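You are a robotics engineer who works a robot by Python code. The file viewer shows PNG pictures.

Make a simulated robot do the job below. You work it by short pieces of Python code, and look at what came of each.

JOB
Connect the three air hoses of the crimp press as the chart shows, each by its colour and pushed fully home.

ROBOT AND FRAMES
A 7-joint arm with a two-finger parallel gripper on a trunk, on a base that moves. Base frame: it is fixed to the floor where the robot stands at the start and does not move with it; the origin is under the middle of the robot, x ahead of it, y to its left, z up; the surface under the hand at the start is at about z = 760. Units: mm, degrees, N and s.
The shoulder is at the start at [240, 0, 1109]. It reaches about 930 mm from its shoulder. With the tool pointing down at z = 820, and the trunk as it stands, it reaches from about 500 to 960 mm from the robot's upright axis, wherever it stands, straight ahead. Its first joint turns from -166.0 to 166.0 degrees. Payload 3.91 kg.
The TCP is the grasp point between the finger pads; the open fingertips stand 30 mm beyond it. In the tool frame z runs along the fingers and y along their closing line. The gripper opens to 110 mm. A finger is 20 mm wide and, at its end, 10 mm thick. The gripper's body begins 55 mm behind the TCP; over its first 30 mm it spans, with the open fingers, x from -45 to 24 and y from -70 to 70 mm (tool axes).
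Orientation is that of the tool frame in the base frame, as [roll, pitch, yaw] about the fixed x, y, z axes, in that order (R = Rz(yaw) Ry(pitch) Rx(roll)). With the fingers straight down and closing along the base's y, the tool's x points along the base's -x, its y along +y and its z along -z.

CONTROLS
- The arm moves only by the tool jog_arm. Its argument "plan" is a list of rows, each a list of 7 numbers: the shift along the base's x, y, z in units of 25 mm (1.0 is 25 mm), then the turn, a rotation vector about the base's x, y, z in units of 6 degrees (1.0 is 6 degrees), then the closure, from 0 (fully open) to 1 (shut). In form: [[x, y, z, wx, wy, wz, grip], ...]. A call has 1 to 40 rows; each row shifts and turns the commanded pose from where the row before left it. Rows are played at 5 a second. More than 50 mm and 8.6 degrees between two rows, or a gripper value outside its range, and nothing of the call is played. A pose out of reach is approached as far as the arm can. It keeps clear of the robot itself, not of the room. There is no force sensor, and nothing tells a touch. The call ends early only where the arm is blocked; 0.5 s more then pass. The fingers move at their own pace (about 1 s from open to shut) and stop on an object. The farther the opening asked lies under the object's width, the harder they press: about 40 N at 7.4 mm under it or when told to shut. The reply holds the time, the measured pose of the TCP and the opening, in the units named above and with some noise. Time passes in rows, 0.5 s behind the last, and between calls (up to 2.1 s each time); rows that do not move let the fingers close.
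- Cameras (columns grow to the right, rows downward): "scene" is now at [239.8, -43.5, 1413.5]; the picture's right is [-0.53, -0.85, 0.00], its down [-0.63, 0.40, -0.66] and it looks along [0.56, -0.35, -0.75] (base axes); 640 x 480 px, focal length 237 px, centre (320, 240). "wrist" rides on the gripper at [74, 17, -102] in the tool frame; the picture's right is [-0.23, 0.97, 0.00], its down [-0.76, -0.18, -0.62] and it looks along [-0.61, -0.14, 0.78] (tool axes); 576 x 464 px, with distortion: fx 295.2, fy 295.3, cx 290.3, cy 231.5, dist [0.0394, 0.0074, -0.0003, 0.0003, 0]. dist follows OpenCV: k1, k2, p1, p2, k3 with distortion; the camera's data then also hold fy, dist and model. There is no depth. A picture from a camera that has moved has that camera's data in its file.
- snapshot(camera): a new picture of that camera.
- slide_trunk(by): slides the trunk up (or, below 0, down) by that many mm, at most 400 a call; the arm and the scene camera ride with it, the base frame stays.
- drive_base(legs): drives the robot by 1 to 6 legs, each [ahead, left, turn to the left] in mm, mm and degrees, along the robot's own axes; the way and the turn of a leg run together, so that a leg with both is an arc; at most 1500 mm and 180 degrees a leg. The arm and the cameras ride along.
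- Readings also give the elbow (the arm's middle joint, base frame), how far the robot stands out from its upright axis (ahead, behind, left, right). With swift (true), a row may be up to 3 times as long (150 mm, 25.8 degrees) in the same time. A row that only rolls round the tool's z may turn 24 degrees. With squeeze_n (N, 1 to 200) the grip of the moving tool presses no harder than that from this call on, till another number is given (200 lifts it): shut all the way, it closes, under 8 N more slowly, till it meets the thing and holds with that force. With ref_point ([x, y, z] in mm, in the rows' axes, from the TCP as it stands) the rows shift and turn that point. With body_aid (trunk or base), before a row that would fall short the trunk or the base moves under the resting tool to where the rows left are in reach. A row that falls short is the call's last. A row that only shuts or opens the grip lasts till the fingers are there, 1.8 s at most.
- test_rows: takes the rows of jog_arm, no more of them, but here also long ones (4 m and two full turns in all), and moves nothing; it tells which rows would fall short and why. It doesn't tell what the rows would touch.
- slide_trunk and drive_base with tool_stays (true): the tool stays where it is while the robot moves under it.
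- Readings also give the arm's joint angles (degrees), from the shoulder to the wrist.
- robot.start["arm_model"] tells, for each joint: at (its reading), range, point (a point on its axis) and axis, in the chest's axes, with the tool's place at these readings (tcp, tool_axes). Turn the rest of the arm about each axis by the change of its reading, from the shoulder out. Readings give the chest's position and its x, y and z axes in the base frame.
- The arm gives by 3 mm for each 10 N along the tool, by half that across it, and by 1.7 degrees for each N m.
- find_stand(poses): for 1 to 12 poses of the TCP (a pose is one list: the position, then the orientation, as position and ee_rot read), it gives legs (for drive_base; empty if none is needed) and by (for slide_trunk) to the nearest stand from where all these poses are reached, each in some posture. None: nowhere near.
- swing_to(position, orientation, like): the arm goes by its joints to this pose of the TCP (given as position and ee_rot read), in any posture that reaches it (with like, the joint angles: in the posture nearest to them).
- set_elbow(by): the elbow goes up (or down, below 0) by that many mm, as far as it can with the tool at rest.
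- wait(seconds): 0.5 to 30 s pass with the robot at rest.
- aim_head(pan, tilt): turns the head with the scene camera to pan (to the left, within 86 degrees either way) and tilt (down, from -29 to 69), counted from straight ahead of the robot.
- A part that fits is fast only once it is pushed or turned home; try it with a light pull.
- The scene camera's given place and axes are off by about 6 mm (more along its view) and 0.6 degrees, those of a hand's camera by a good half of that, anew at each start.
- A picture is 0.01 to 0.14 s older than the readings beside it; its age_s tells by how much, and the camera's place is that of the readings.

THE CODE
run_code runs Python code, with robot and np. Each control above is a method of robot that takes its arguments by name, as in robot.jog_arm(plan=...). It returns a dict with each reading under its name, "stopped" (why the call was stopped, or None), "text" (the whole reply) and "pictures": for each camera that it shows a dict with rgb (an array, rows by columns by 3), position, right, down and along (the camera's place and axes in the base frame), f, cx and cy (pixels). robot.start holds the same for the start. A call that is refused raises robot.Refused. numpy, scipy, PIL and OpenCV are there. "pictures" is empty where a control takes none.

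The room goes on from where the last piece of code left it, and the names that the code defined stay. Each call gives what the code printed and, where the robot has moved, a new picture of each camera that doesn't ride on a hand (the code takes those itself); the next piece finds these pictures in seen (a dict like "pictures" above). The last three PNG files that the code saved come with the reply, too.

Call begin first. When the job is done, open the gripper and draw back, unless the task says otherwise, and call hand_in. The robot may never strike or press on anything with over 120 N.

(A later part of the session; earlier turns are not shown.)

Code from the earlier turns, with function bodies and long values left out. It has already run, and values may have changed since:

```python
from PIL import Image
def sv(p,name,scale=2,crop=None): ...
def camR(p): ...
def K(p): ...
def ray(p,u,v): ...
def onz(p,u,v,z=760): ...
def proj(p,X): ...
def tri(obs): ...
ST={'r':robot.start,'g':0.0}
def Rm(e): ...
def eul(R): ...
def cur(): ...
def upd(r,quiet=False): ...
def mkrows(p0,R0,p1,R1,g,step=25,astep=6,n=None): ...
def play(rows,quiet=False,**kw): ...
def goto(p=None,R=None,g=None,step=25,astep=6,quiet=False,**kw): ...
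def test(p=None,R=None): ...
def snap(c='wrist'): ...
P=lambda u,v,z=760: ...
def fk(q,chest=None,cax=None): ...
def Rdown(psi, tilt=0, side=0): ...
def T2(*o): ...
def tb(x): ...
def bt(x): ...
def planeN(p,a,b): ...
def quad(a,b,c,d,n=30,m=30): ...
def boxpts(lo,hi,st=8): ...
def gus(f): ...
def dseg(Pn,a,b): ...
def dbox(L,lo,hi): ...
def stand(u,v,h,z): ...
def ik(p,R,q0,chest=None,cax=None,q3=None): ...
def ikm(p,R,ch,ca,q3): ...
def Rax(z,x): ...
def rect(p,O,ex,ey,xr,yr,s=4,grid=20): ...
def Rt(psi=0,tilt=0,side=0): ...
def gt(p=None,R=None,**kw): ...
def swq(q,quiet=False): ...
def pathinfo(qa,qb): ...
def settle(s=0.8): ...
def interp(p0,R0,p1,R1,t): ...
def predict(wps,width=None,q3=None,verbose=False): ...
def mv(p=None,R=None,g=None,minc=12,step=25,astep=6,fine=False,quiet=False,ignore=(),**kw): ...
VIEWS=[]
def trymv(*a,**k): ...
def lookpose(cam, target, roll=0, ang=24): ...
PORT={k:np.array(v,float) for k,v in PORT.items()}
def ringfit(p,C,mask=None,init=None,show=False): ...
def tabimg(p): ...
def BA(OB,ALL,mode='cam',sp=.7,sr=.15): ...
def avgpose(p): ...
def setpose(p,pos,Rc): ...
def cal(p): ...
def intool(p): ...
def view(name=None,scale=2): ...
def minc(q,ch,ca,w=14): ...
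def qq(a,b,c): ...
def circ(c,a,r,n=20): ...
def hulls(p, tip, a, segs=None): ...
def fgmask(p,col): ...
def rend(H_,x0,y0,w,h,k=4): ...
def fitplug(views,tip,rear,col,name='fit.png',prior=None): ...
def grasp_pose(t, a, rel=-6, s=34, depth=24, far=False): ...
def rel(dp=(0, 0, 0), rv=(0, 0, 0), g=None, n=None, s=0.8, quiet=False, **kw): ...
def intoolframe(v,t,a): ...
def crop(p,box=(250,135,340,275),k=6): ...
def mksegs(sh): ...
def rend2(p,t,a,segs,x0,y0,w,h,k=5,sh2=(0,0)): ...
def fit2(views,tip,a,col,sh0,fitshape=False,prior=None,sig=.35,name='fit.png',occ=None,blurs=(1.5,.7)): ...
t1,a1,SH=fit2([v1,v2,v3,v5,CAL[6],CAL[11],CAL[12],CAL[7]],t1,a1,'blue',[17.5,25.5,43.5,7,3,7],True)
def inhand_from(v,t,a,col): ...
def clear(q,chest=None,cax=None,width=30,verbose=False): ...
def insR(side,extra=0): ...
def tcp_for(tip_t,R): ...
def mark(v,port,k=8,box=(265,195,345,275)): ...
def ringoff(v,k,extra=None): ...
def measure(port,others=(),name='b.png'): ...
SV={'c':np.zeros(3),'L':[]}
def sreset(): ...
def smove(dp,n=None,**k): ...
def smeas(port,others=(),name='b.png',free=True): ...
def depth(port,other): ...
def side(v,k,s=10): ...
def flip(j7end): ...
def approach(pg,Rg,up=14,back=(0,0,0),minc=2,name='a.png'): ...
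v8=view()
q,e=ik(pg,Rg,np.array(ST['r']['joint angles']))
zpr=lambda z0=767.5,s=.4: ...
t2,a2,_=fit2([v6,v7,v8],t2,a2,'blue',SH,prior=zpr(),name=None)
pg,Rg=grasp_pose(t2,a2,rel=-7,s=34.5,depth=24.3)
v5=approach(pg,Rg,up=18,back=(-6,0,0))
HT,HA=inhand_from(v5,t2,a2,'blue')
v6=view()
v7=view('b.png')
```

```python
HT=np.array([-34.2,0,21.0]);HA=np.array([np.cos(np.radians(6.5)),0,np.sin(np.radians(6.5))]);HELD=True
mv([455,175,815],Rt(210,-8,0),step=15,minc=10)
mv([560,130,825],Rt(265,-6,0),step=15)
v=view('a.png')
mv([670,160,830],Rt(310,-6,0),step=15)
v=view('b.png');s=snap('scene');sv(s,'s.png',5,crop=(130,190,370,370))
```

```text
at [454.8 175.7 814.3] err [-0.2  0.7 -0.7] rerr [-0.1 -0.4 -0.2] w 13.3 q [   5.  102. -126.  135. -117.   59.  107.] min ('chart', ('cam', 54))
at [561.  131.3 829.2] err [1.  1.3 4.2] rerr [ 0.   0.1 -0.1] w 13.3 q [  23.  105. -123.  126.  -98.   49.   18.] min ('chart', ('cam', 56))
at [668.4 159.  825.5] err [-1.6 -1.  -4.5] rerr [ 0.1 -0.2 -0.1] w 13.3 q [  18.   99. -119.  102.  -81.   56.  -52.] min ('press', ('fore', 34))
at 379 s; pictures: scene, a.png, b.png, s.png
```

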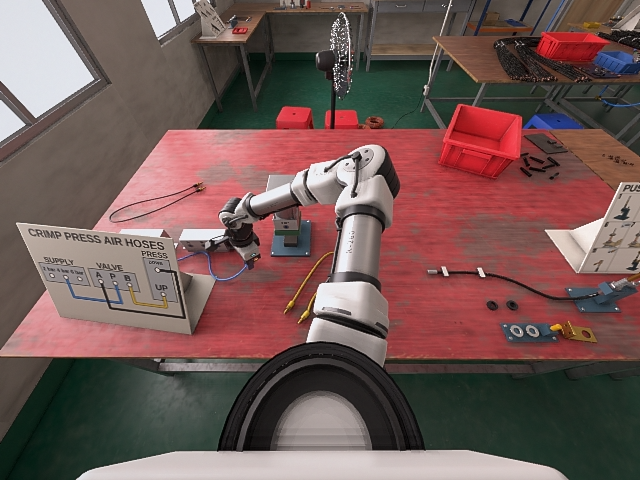

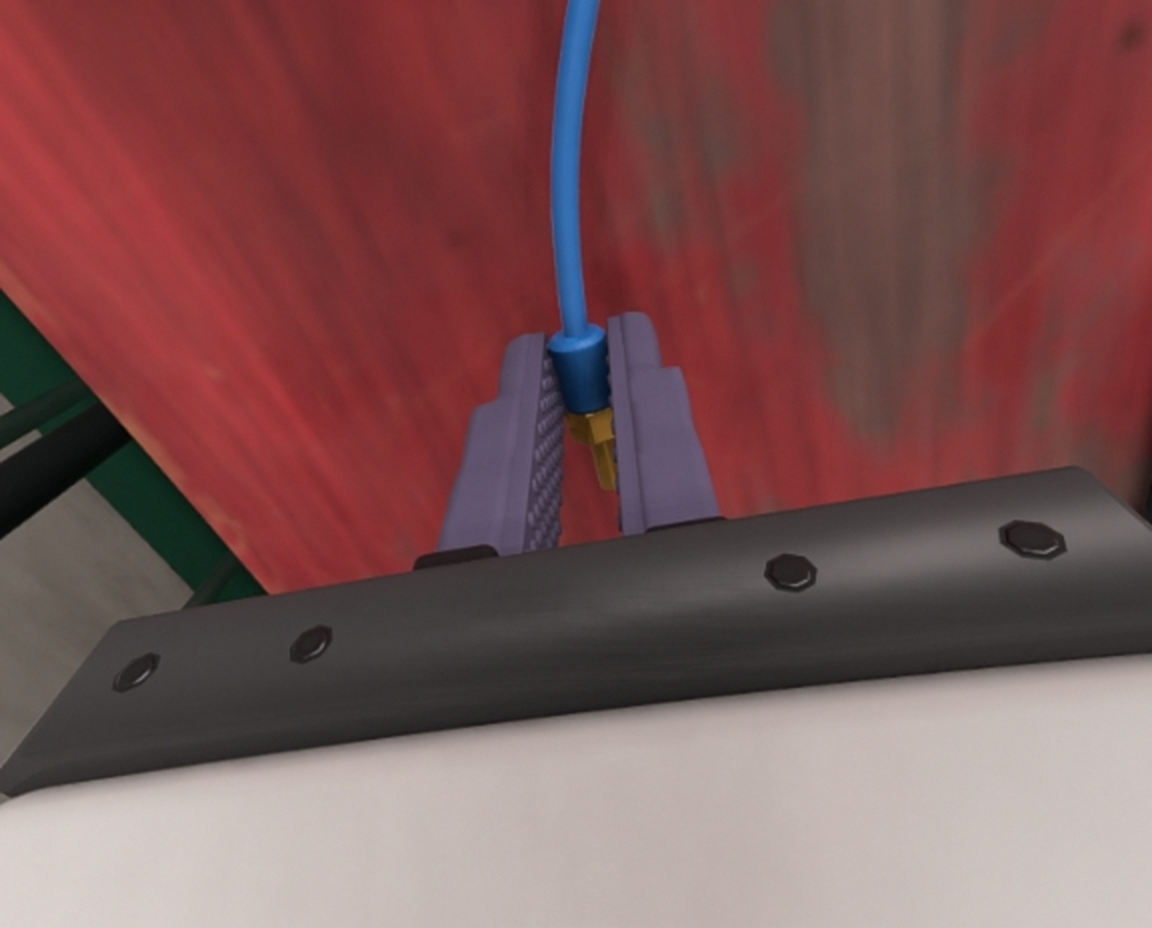

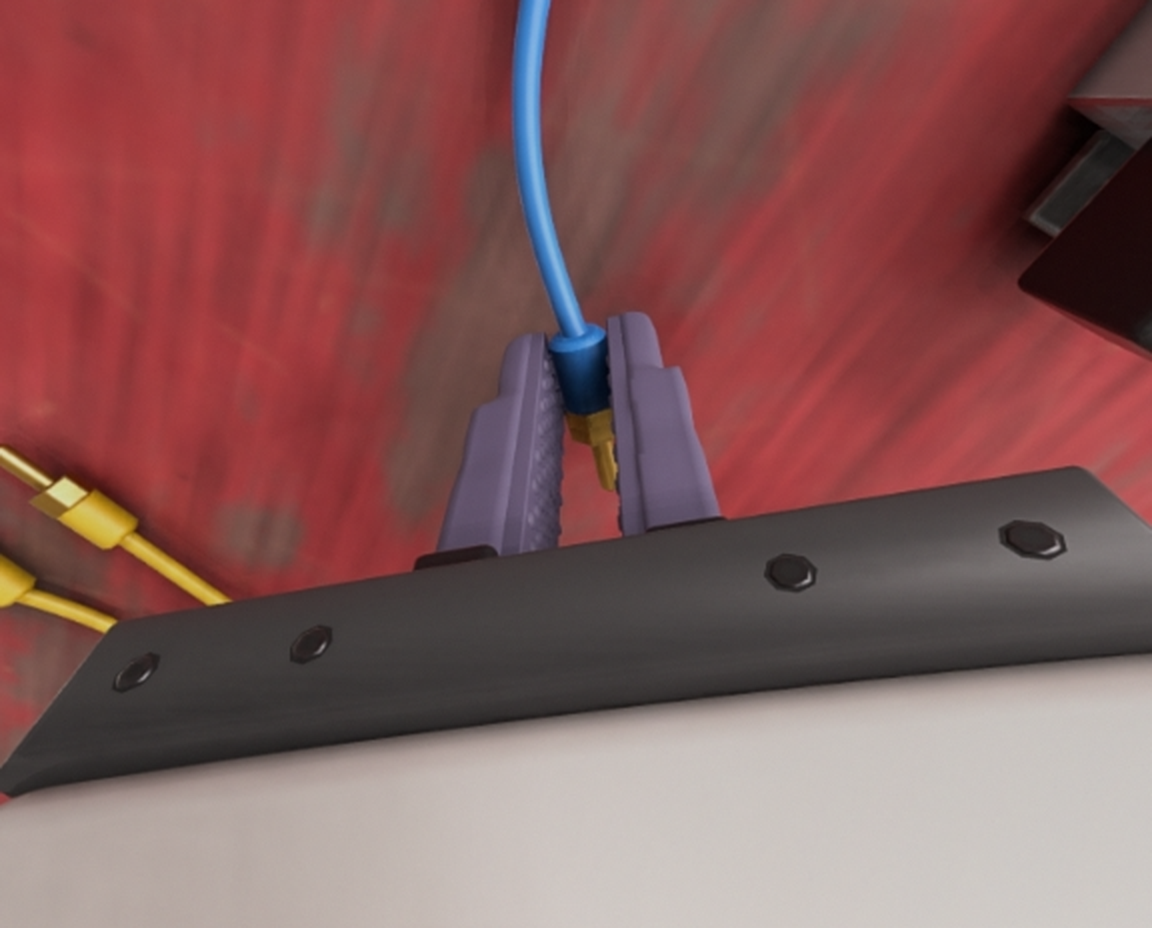

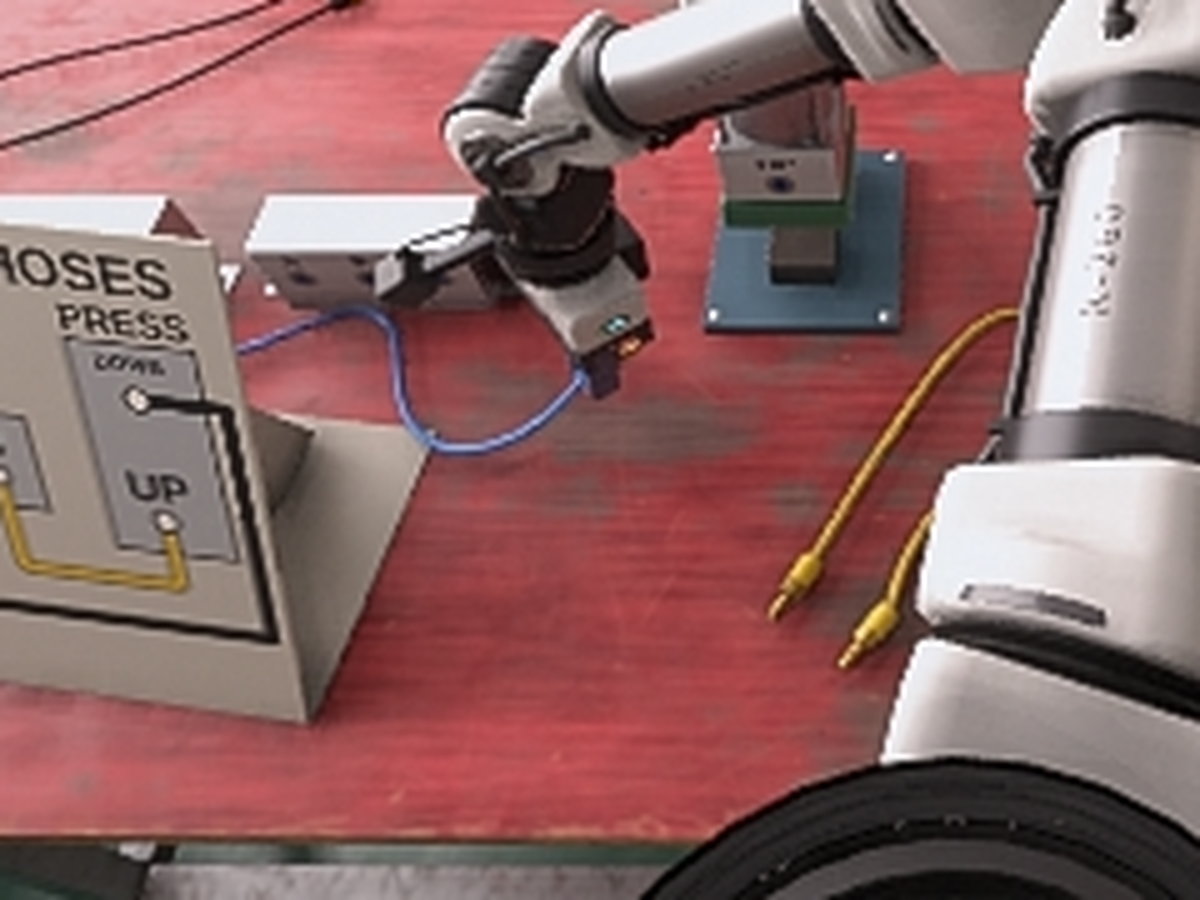

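```python
mv([697,240,826],Rt(350,-7,5),step=15,minc=10)
v=view('a.png');s=snap('scene');sv(s,'s.png',5,crop=(130,190,300,330))
Ri=insR(10,1.0);pre=tcp_for(PORT['P']+[-10,0,0],Ri);print(pre,predict([(bt(pre),Ri)]))
mv(pre,Ri,step=12,minc=6)
v=view('b.png');s=snap('scene');sv(s,'s2.png',5,crop=(130,190,300,330))
```

```text
at [698.1 237.5 829.7] err [ 1.1 -2.5  3.7] rerr [-0.  -0.1  0.2] w 13.3 q [   9.   92. -113.   85.  -77.   63.  -98.] min ('valve', ('plug', 22))
[702.2 330.7 823.6] ({'chart': ('cam', 8), 'press': ('fore', 39), 'valve': ('plug', 10), 'supply': ('body', 105)}, np.float64(6.010976027306758e-13), array([  -3.8,   90.1, -113. ,   71.9,  -73.2,   60.3, -109.7]))
at [701.3 333.  821.1] err [-1.   2.3 -2.5] rerr [-0.1  0.1  0.2] w 13.3 q [  -3.   88. -110.   71.  -77.   63. -109.] min ('chart', ('cam', 5))
at 384 s; pictures: scene, s.png, b.png, s2.png
```

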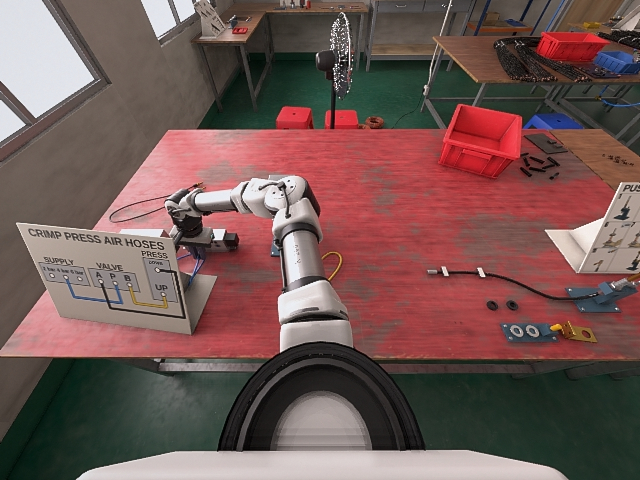

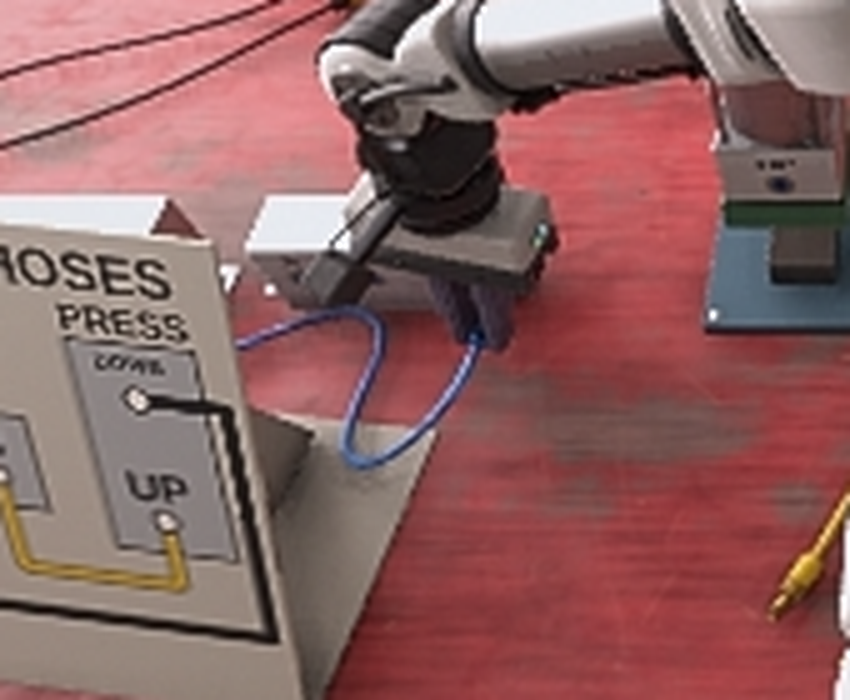

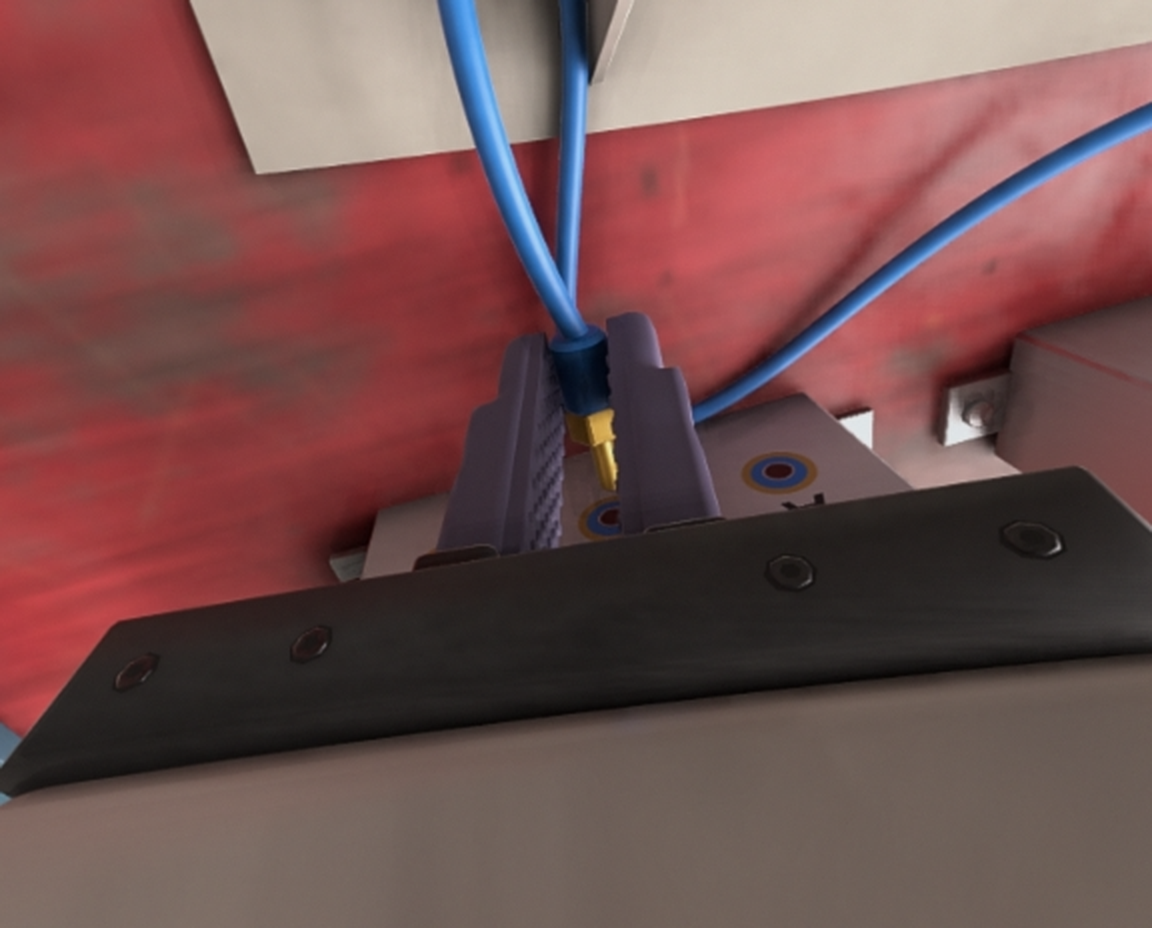

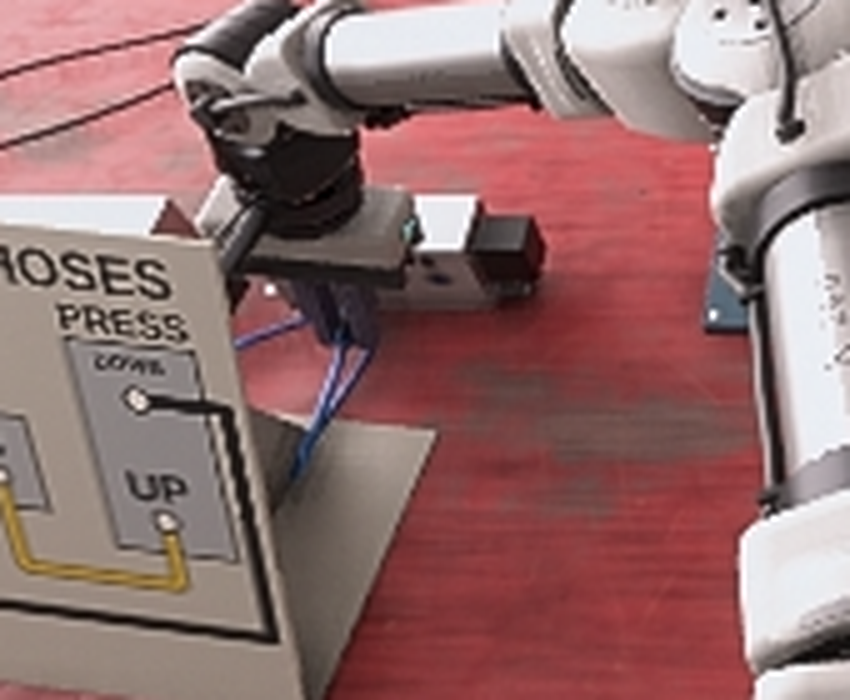

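```python
def align(port,others,gaps=(-7,-4.5,-2.5)):
    sreset();f=smeas(port,others,None)
    for gap in gaps:
        smove([gap-f[0],-f[1],-f[2]],quiet=True,n=3);f=smeas(port,others,'b.png')
    return f
f=align('P',('A',))
```

```text
ring P [ 0.1 -1.7] 0.05 0.34
  ring A [ 1.2 -1.5] 0.07 1.0
tip-port by pose [-10.8   2.4  -1.7] by picture [-10.8   1.6  -0.1] dir [-0.1  0.9]
  commanded [-10.8   2.4  -1.7] FUSED [-10.    1.7  -1.1]
  ring P [-1.  -0.6] 0.05 0.36
  ring A [-0.1 -0.6] 0.07 1.0
tip-port by pose [-8.6  0.1 -0.3] by picture [-8.6  0.6  0.3] dir [-0.   0.9]
  commanded [-8.2  0.4 -0.5] FUSED [-8.1  0.6 -0.4]
  ring P [-0.6 -2.4] 0.02 0.29
  ring A [ 0.7 -2.6] 0.08 1.0
tip-port by pose [-5.5 -1.2 -0.2] by picture [-5.5 -1.4  2.4] dir [-0.1  0.9]
  commanded [-4.9 -0.5 -0.1] FUSED [-4.  -1.2  0.4]
  ring P [-0.6 -1.2] 0.04 0.37
  ring A [ 0.5 -1.5] 0.08 1.0
tip-port by pose [-3.2  0.7  0.4] by picture [-3.2  0.6  1.8] dir [-0.1  0.9]
  commanded [-3.3  0.7 -0.3] FUSED [-2.3  0.7  0.4]
at 389 s; pictures: scene, b.png
```

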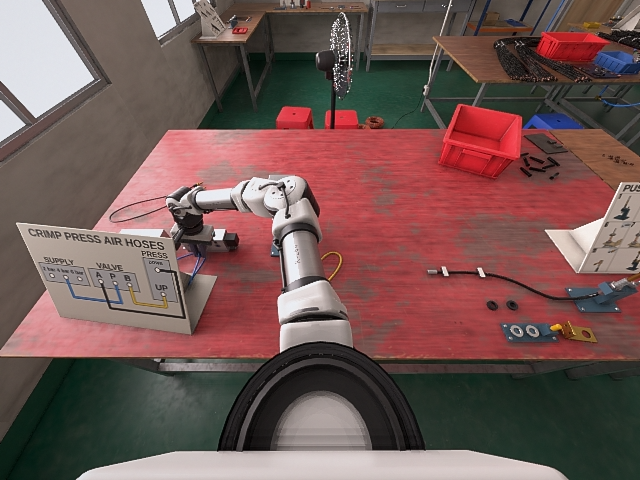

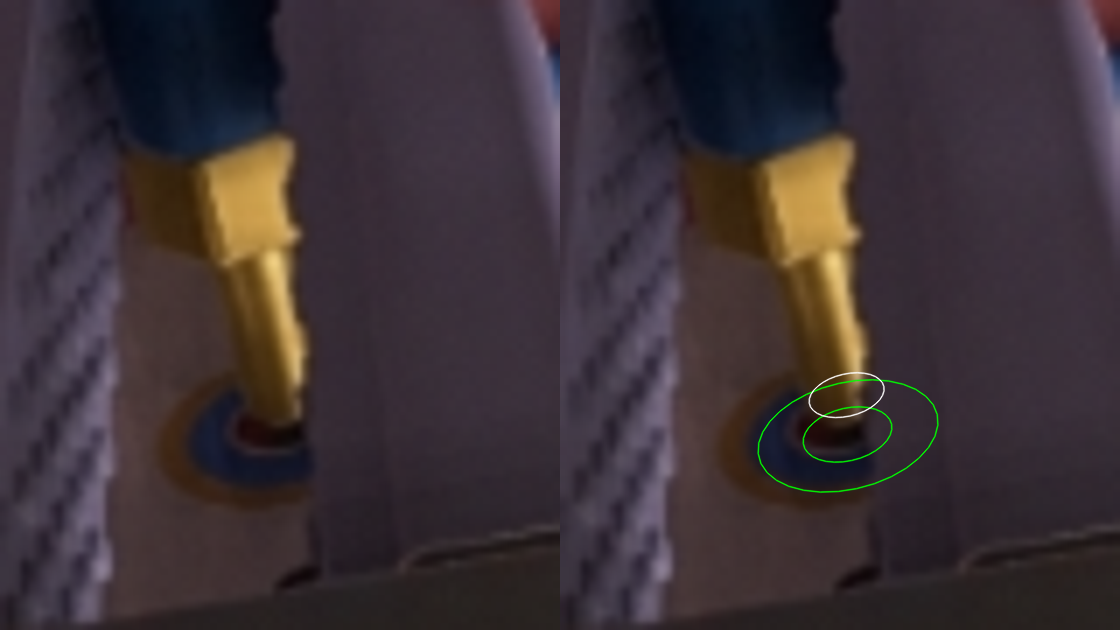

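```python
HT=np.array([-34.3,0,20.4])
smove([0,-1.1,-.9],n=2,quiet=True);f=smeas('P',('A',),'a.png')
smove([7,0,0],s=1.5);f=smeas('P',('A',),'b.png',free=False)
```

```text
ring P [-0.7 -0.4] 0.03 0.27
  ring A [-0.1 -0.7] 0.07 1.0
tip-port by pose [-3.2 -1.1 -0.7] by picture [-3.2 -0.8 -0.2] dir [-0.   0.9]
  commanded [-3.3 -0.5 -1.1] FUSED [-2.8 -0.7 -0.8]
at [715.6 330.2 823.6] w 13.3 stop None q [  -3.   87. -109.   69.  -76.   64. -112.] min ('valve', ('plug', -2))
  ring P [-0.2 -0.2] 0.03 0.22
  ring A [ 0.4 -0.6] 0.08 1.0
tip-port by pose [ 3.1 -0.2  0.2] by picture [ 3.1 -0.4  0.6] dir [0.1 0.9]
  commanded [ 3.7 -0.5 -1.1] FUSED [ 4.1 -0.3 -0.9]
at 393 s; pictures: scene, a.png, b.png
```

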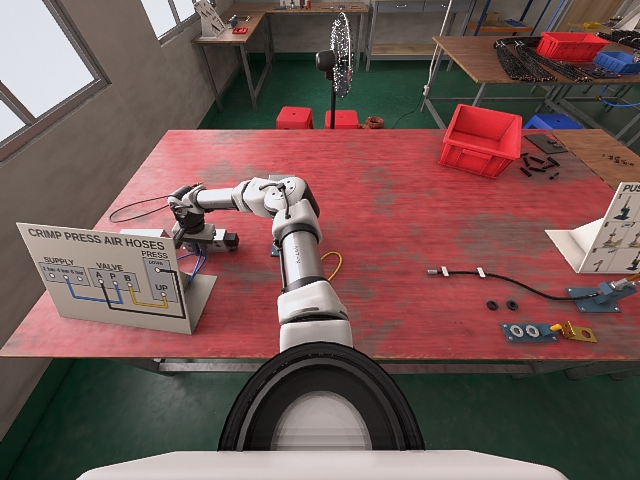

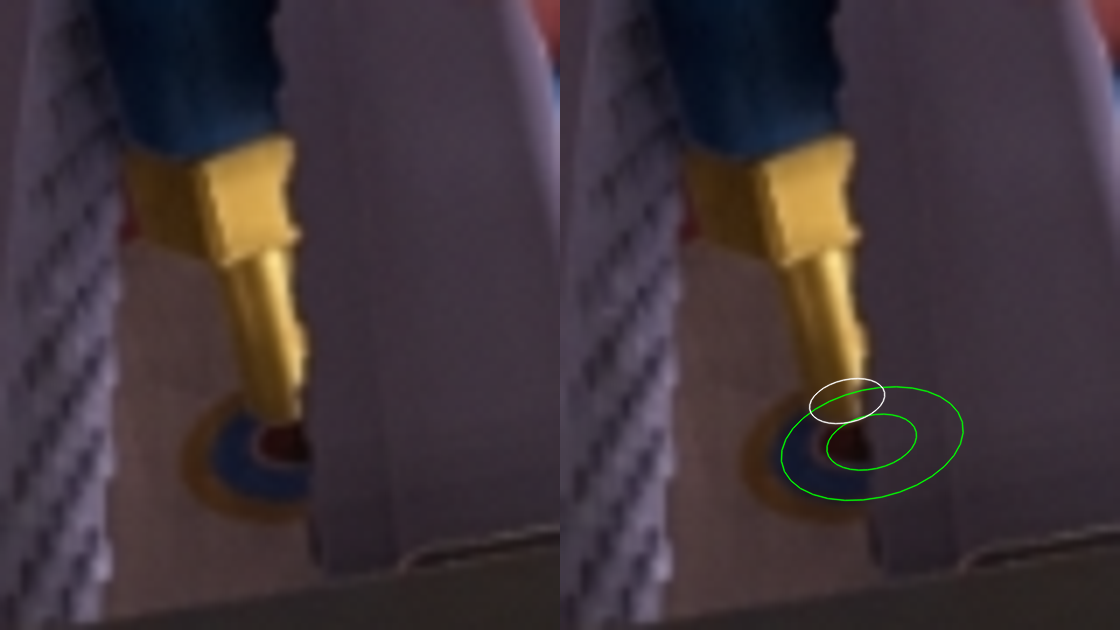

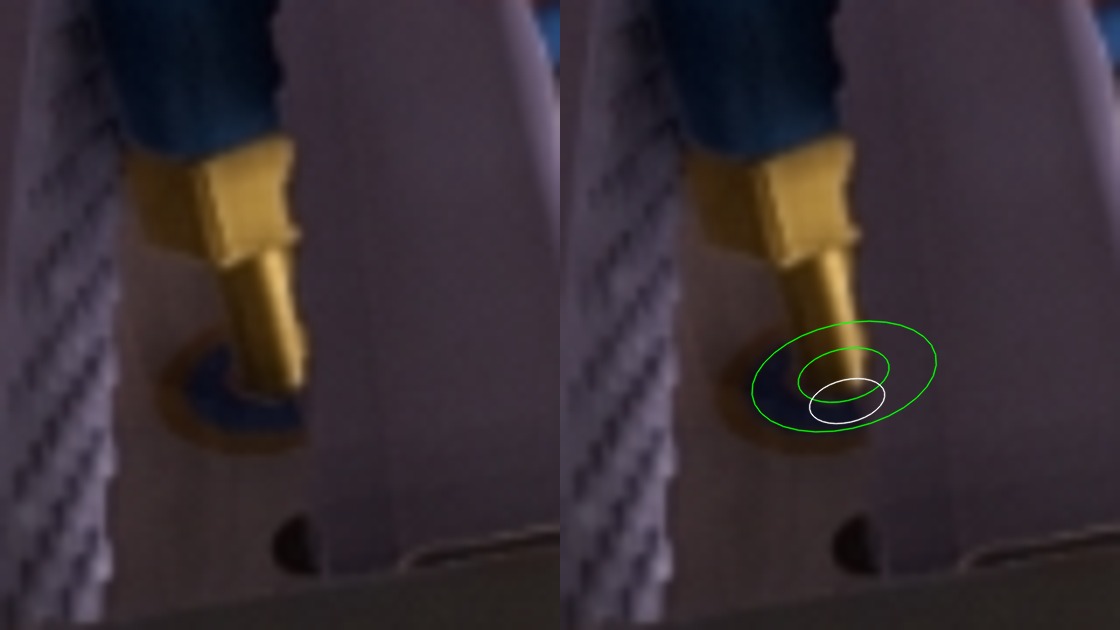

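```python
def cmd_u(): return (np.mean(SV['L'],0)+SV['c'])[0]
def home(port,other,steps=(12,19,23,25.5,17.5,14.3,17)):
    C=[]
    for u in steps:
        r=smove([u-cmd_u(),0,0],s=1.2,quiet=True);C.append(depth(port,other))
    Image.fromarray(np.hstack([crop(v,(272,160,327,275),5) for v in C])).save('a.png')
smove([0,0,.4],quiet=True)
home('P','A')
```

```text
cmd 12.0 pose [10.1 -0.1 -0.7]  depth by picture 10.60
cmd 19.0 pose [12.8 -0.5 -0.2]  depth by picture 13.34
cmd 23.0 pose [18.  -0.  -0.4]  depth by picture 17.67
cmd 25.5 pose [17.4 -0.2 -0.6]  depth by picture 17.73
cmd 17.5 pose [17.8 -0.2  0.2]  depth by picture 17.73
cmd 14.3 pose [18.3 -0.1  0.1]  depth by picture 17.69
cmd 17.0 pose [18.5 -0.7  0.1]  depth by picture 17.71
at 409 s; pictures: scene, a.png
```

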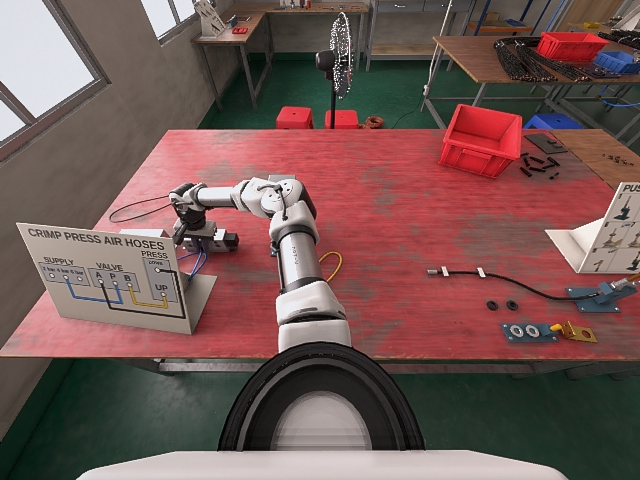

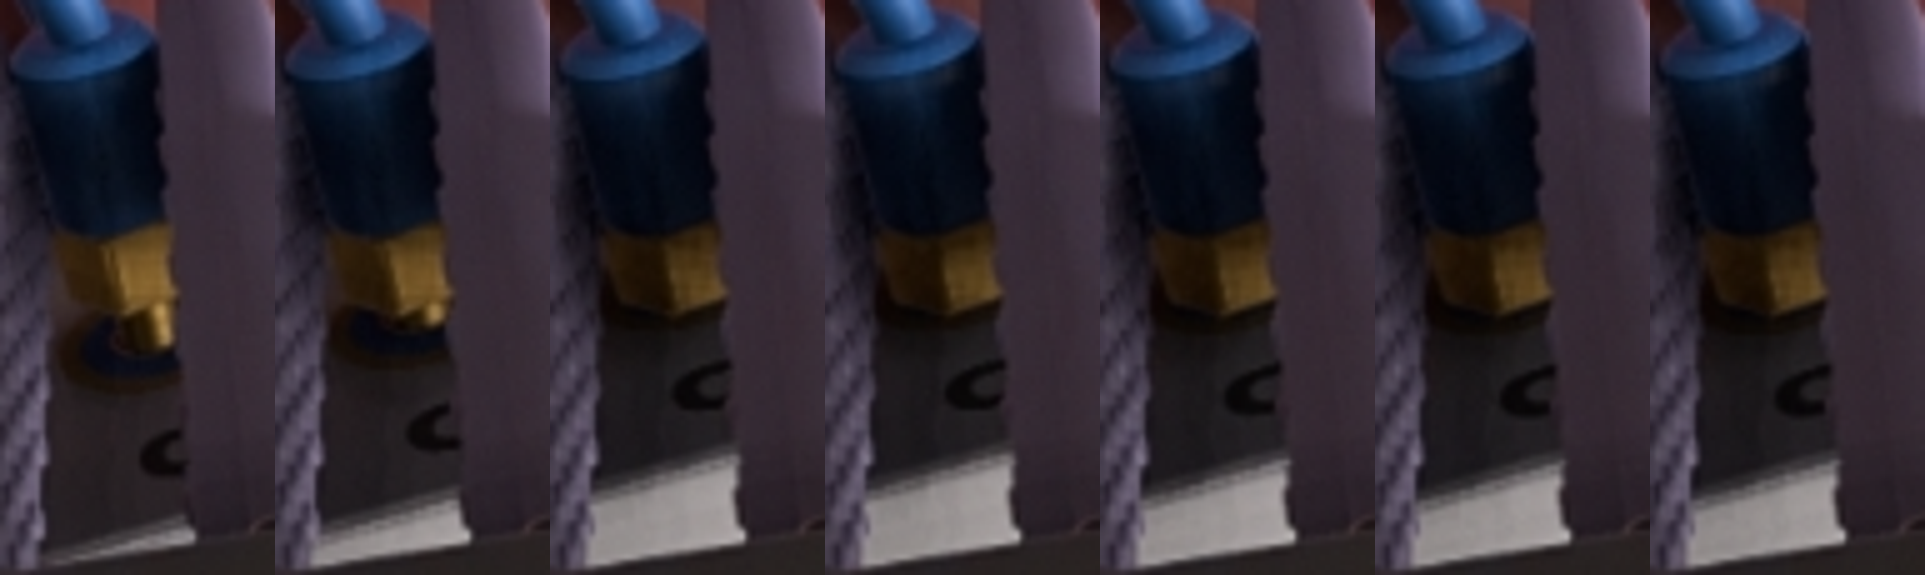

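```python
rel(g=.77,n=2);HELD=False
rel([-4,0,0])
p,R=cur();mv(tb(p-R[:,2]*40),None,minc=2,step=12)
mv([745,315,900],Rt(0,-6,5),minc=4,step=15)
mv([795,320,910],Rt(0,-5,0),minc=8)
v=view('a.png');Image.fromarray(side(v,'P',12)).save('b.png')
mv([790,300,1130],Rt(0,0,0));mv([620,0,1140],Rt(-60,0,0))
upd(robot.aim_head(pan=80,tilt=45),True);settle();s=snap('scene');sv(s,'s.png',2)
```

```text
at [729.  331.6 823.3] w 25.5 stop None q [  -4.   86. -108.   65.  -76.   65. -114.] min ('valve', ('plug', -2))
at [724.2 330.7 822.8] w 25.5 stop None q [  -4.   87. -109.   66.  -76.   64. -113.] min ('valve', ('fing', 5))
at [729.7 323.9 862.1] err [ 1.8 -0.   0.1] rerr [0. 0. 0.] w 25.5 q [  -2.   90. -107.   69.  -75.   67. -113.] min ('valve', ('fing', 8))
at [743.3 315.9 899.2] err [-1.7  0.9 -0.8] rerr [0.2 0.2 0.1] w 25.5 q [  -4.   93. -106.   65.  -72.   75. -114.] min ('valve', ('fing', 36))
at [794.1 317.6 910.9] err [-0.9 -2.4  0.9] rerr [-0.2  0.   0. ] w 25.5 q [ -14.   92. -107.   43.  -72.   83. -125.] min ('valve', ('fing', 50))
at [ 793.3  302.4 1129.7] err [ 3.3  2.4 -0.3] rerr [ 0.2  0.1 -0. ] w 25.5 q [ -10.  110. -102.   47.  -67.   96. -123.] min ('chart', ('fing', 189))
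at [ 620.7   -0.5 1139.5] err [ 0.7 -0.5 -0.5] rerr [-0.3  0.1 -0.2] w 25.5 q [ 54. 112. -73. 119. -63.  93. -50.] min ('press', ('fing', 120))
at 427 s; pictures: scene, a.png, b.png, s.png
```

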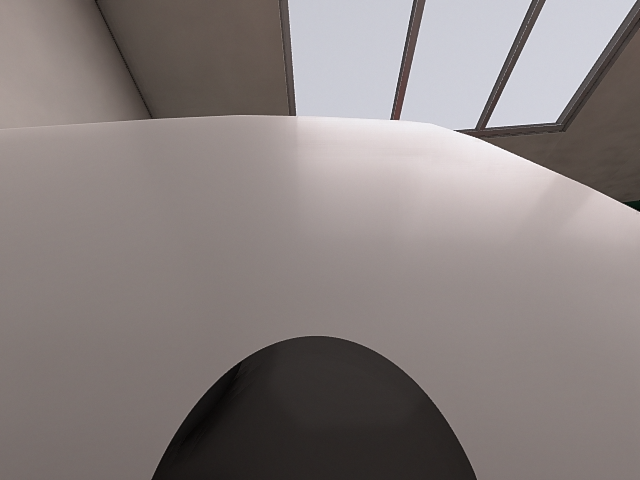

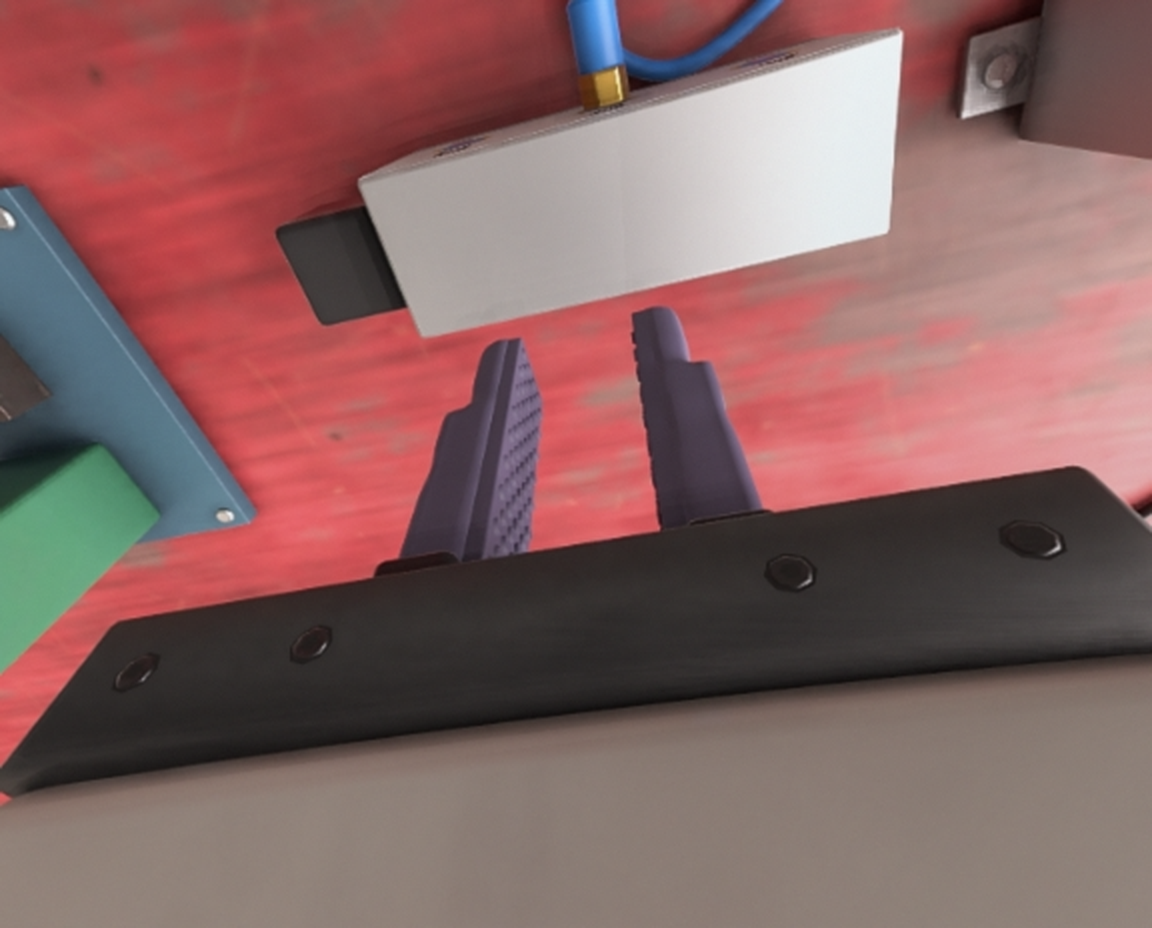

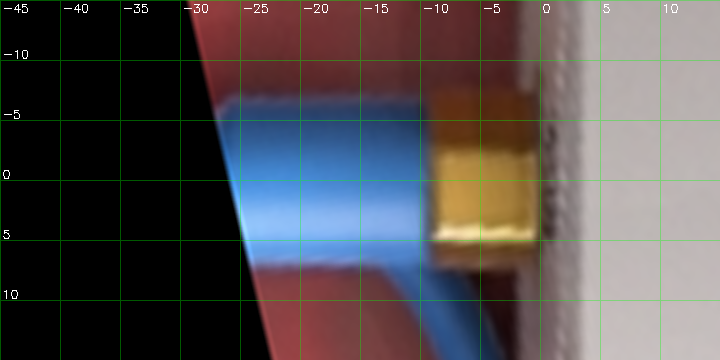

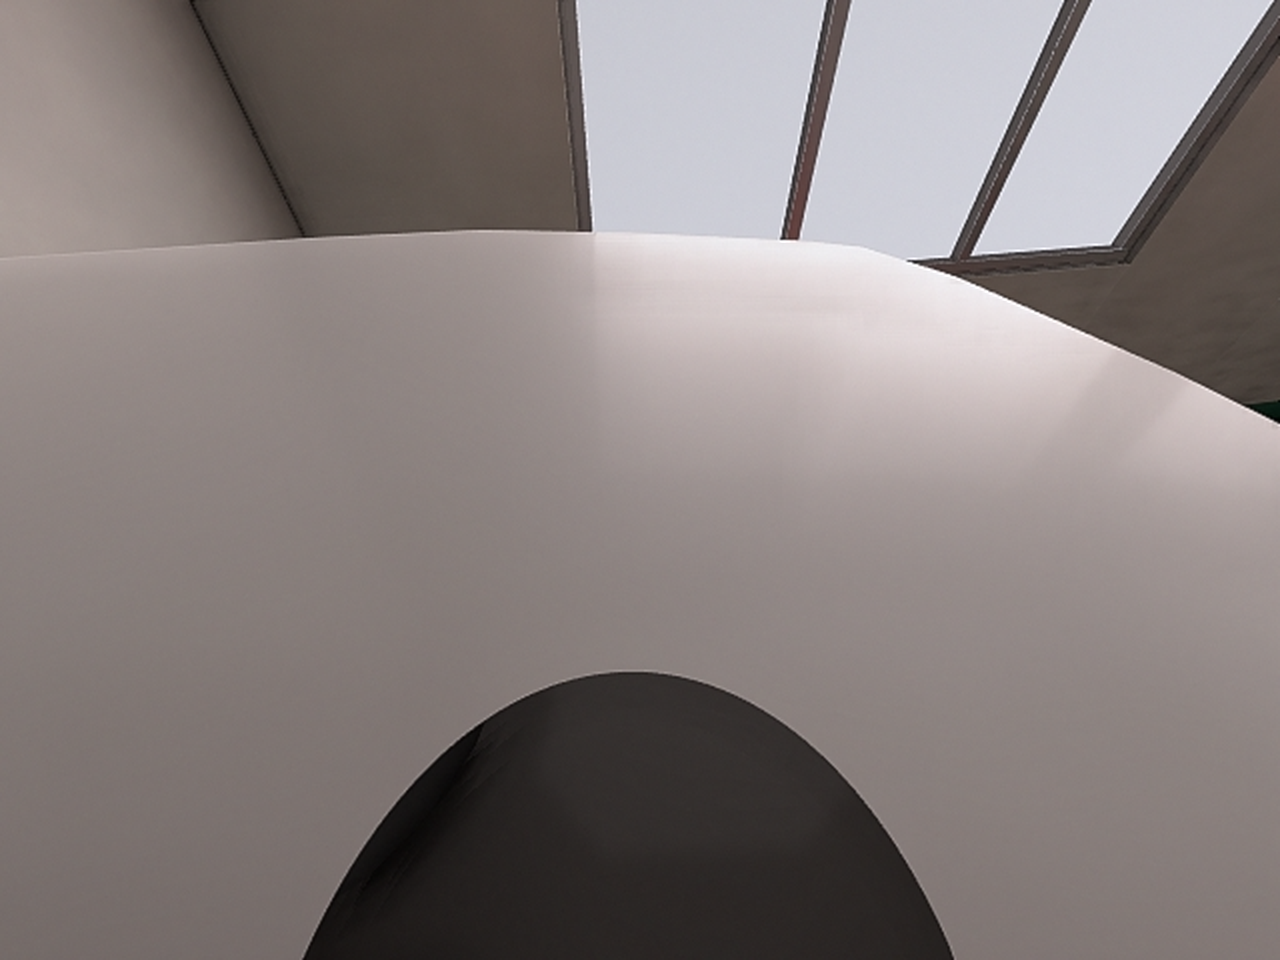

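```python
upd(robot.aim_head(pan=0,tilt=52),True)
vt=[v for v in VIEWS if 'T' in v and np.linalg.norm(tb(v['T'][0])-[417.6,284.1,851.4])<4][0]
print([tb(onz(vt,u/2,v/2,0)).round().tolist() for u,v in[(449,270),(303,332),(528,432)]])
mv([520,150,1150],Rt(-110,0,0),g=0.)
mv([430,280,1150],Rt(-190,0,0))
v=view('a.png');va=v
mv([430,280,1150],Rt(-215,15,0))
v=view('b.png');vb=v
```

```text
[[124.0, 84.0, 0.0], [-166.0, 62.0, 0.0], [128.0, -257.0, 0.0]]
at [ 517.6  147.3 1149.7] err [-2.4 -2.7 -0.3] rerr [-0.2 -0.2  0.2] w 109.9 q [ 30. 113. -69. 124. -60.  93.  29.] min ('chart', ('fing', 166))
at [ 432.3  281.8 1149.2] err [ 2.3  1.8 -0.8] rerr [ 0.1 -0.1 -0.2] w 109.9 q [  1. 112. -74. 115. -63.  95. 129.] min ('chart', ('fing', 182))
at [ 428.4  280.5 1150.9] err [-1.6  0.5  0.9] rerr [-0.   0.1  0.2] w 109.9 q [  8. 108. -72. 116. -58.  85. 148.] min ('chart', ('fing', 168))
at 439 s; pictures: scene, a.png, b.png
```

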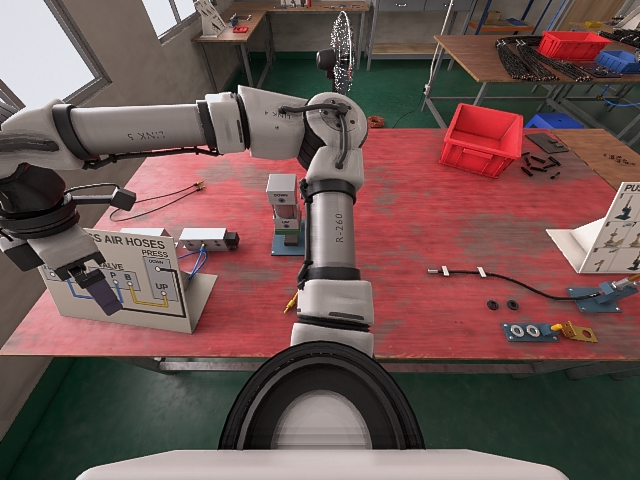

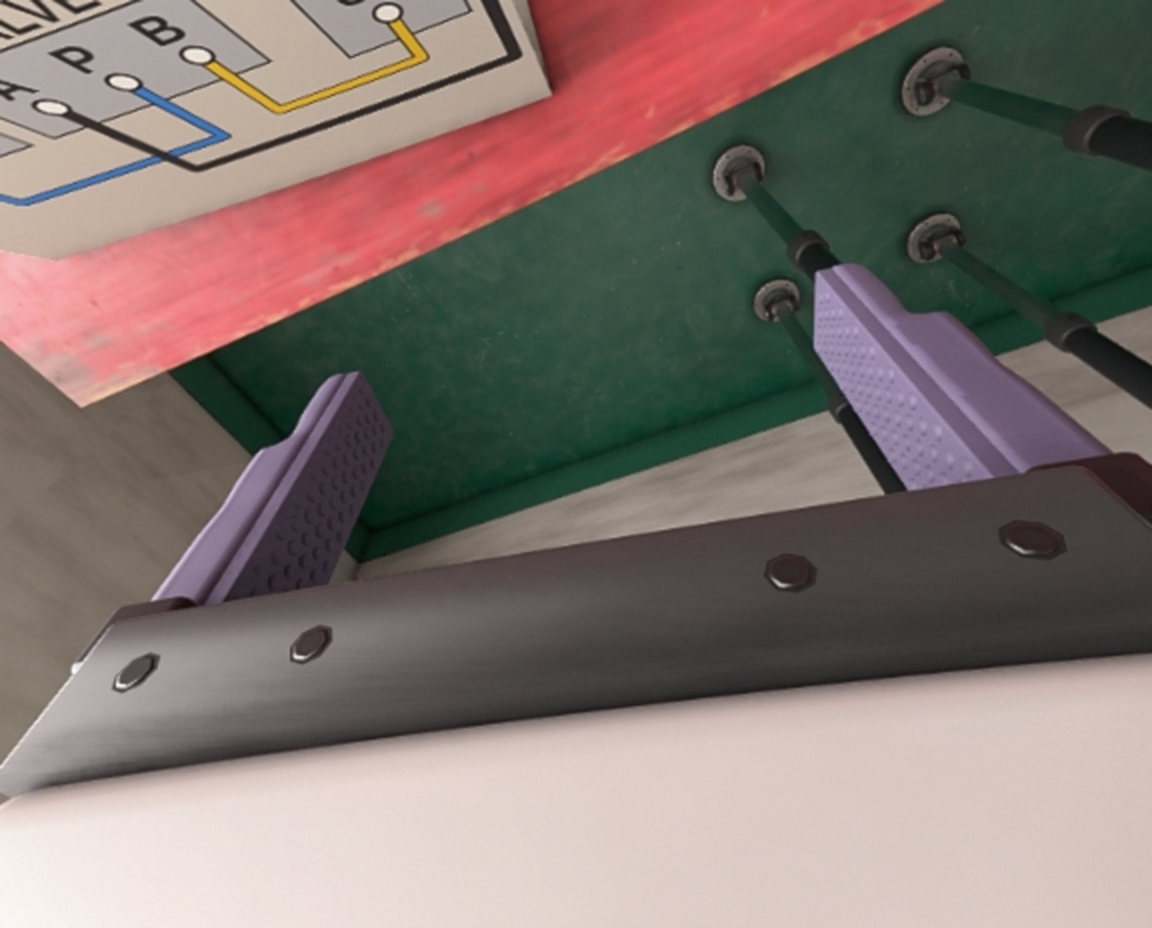

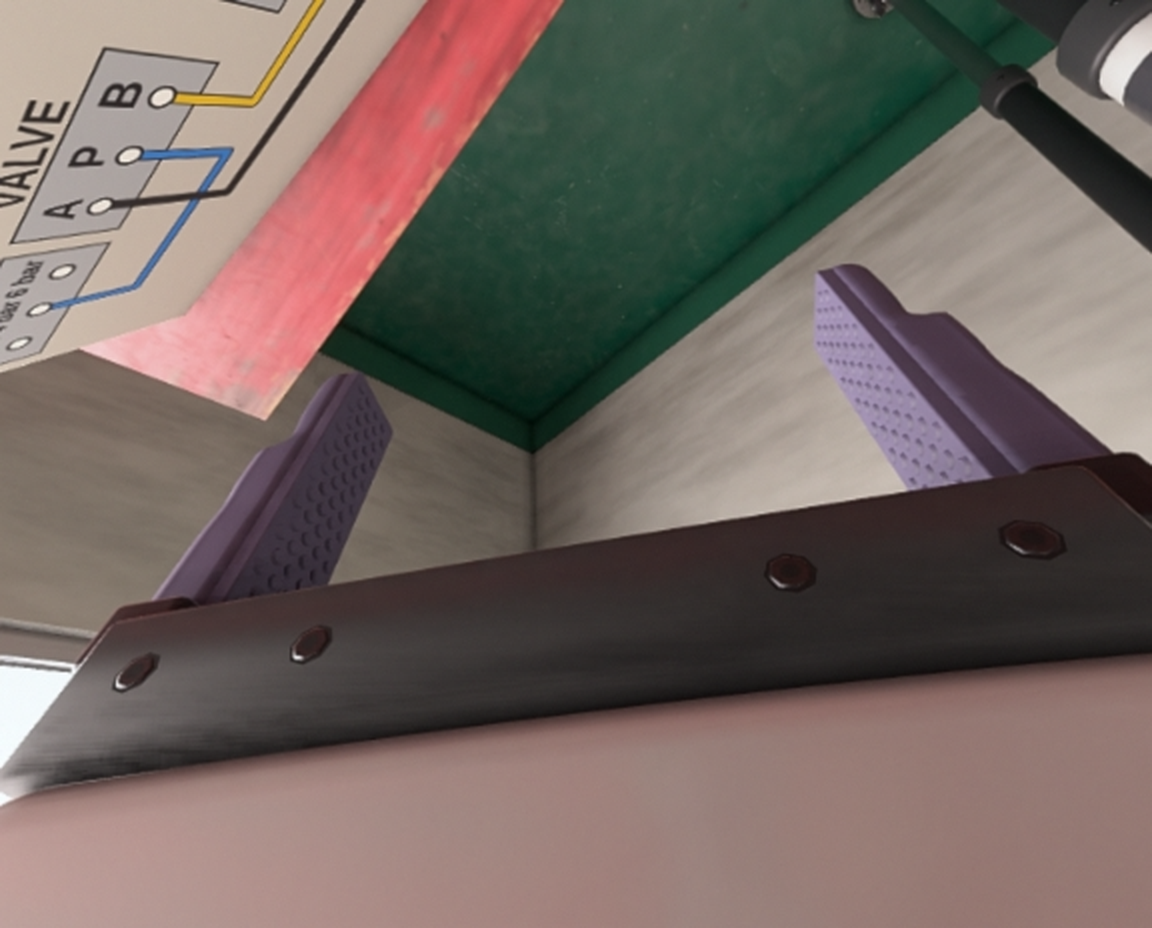

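```python
print('room corner',tb(onz(vb,533/2,420/2,0)),tb(onz(va,213/2,357/2,0)),tb(onz(va,1150/2,268/2,0)))
mv([520,100,1150],Rt(-190,0,0));mv([690,-330,1130],Rt(-190,0,0),g=.45)
flip(-90)
s=snap('scene');sv(s,'s.png',5,crop=(160,190,380,370))
print([tb(onz(s,u,v,768)).round().tolist() for u,v in[(284,312),(298,322)]])
```

```text
room corner [-398.8 1301.7    0. ] [ 217.4 1309.3    0. ] [-406.1 -639.9    0. ]
at [ 520.6  100.3 1152.2] err [0.6 0.3 2.2] rerr [ 0.1 -0.1 -0.1] w 109.9 q [ 36. 104. -63. 128. -62. 101. 109.] min ('chart', ('fing', 158))
at [ 688.3 -330.7 1125.4] err [-1.7 -0.7 -4.6] rerr [-0.1  0.  -0.1] w 60.0 q [ 80. 104. -78.  96. -75. 100.  29.] min ('press', ('fing', 293))
[ 689.9 -331.6 1125.5] psi -250.70000000000002 [78.9, 100.7, -75.5, 95.3, 102.0, -103.1, -89.5]
[[519.0, 33.0, 768.0], [489.0, -11.0, 768.0]]
at 459 s; pictures: scene, s.png
```

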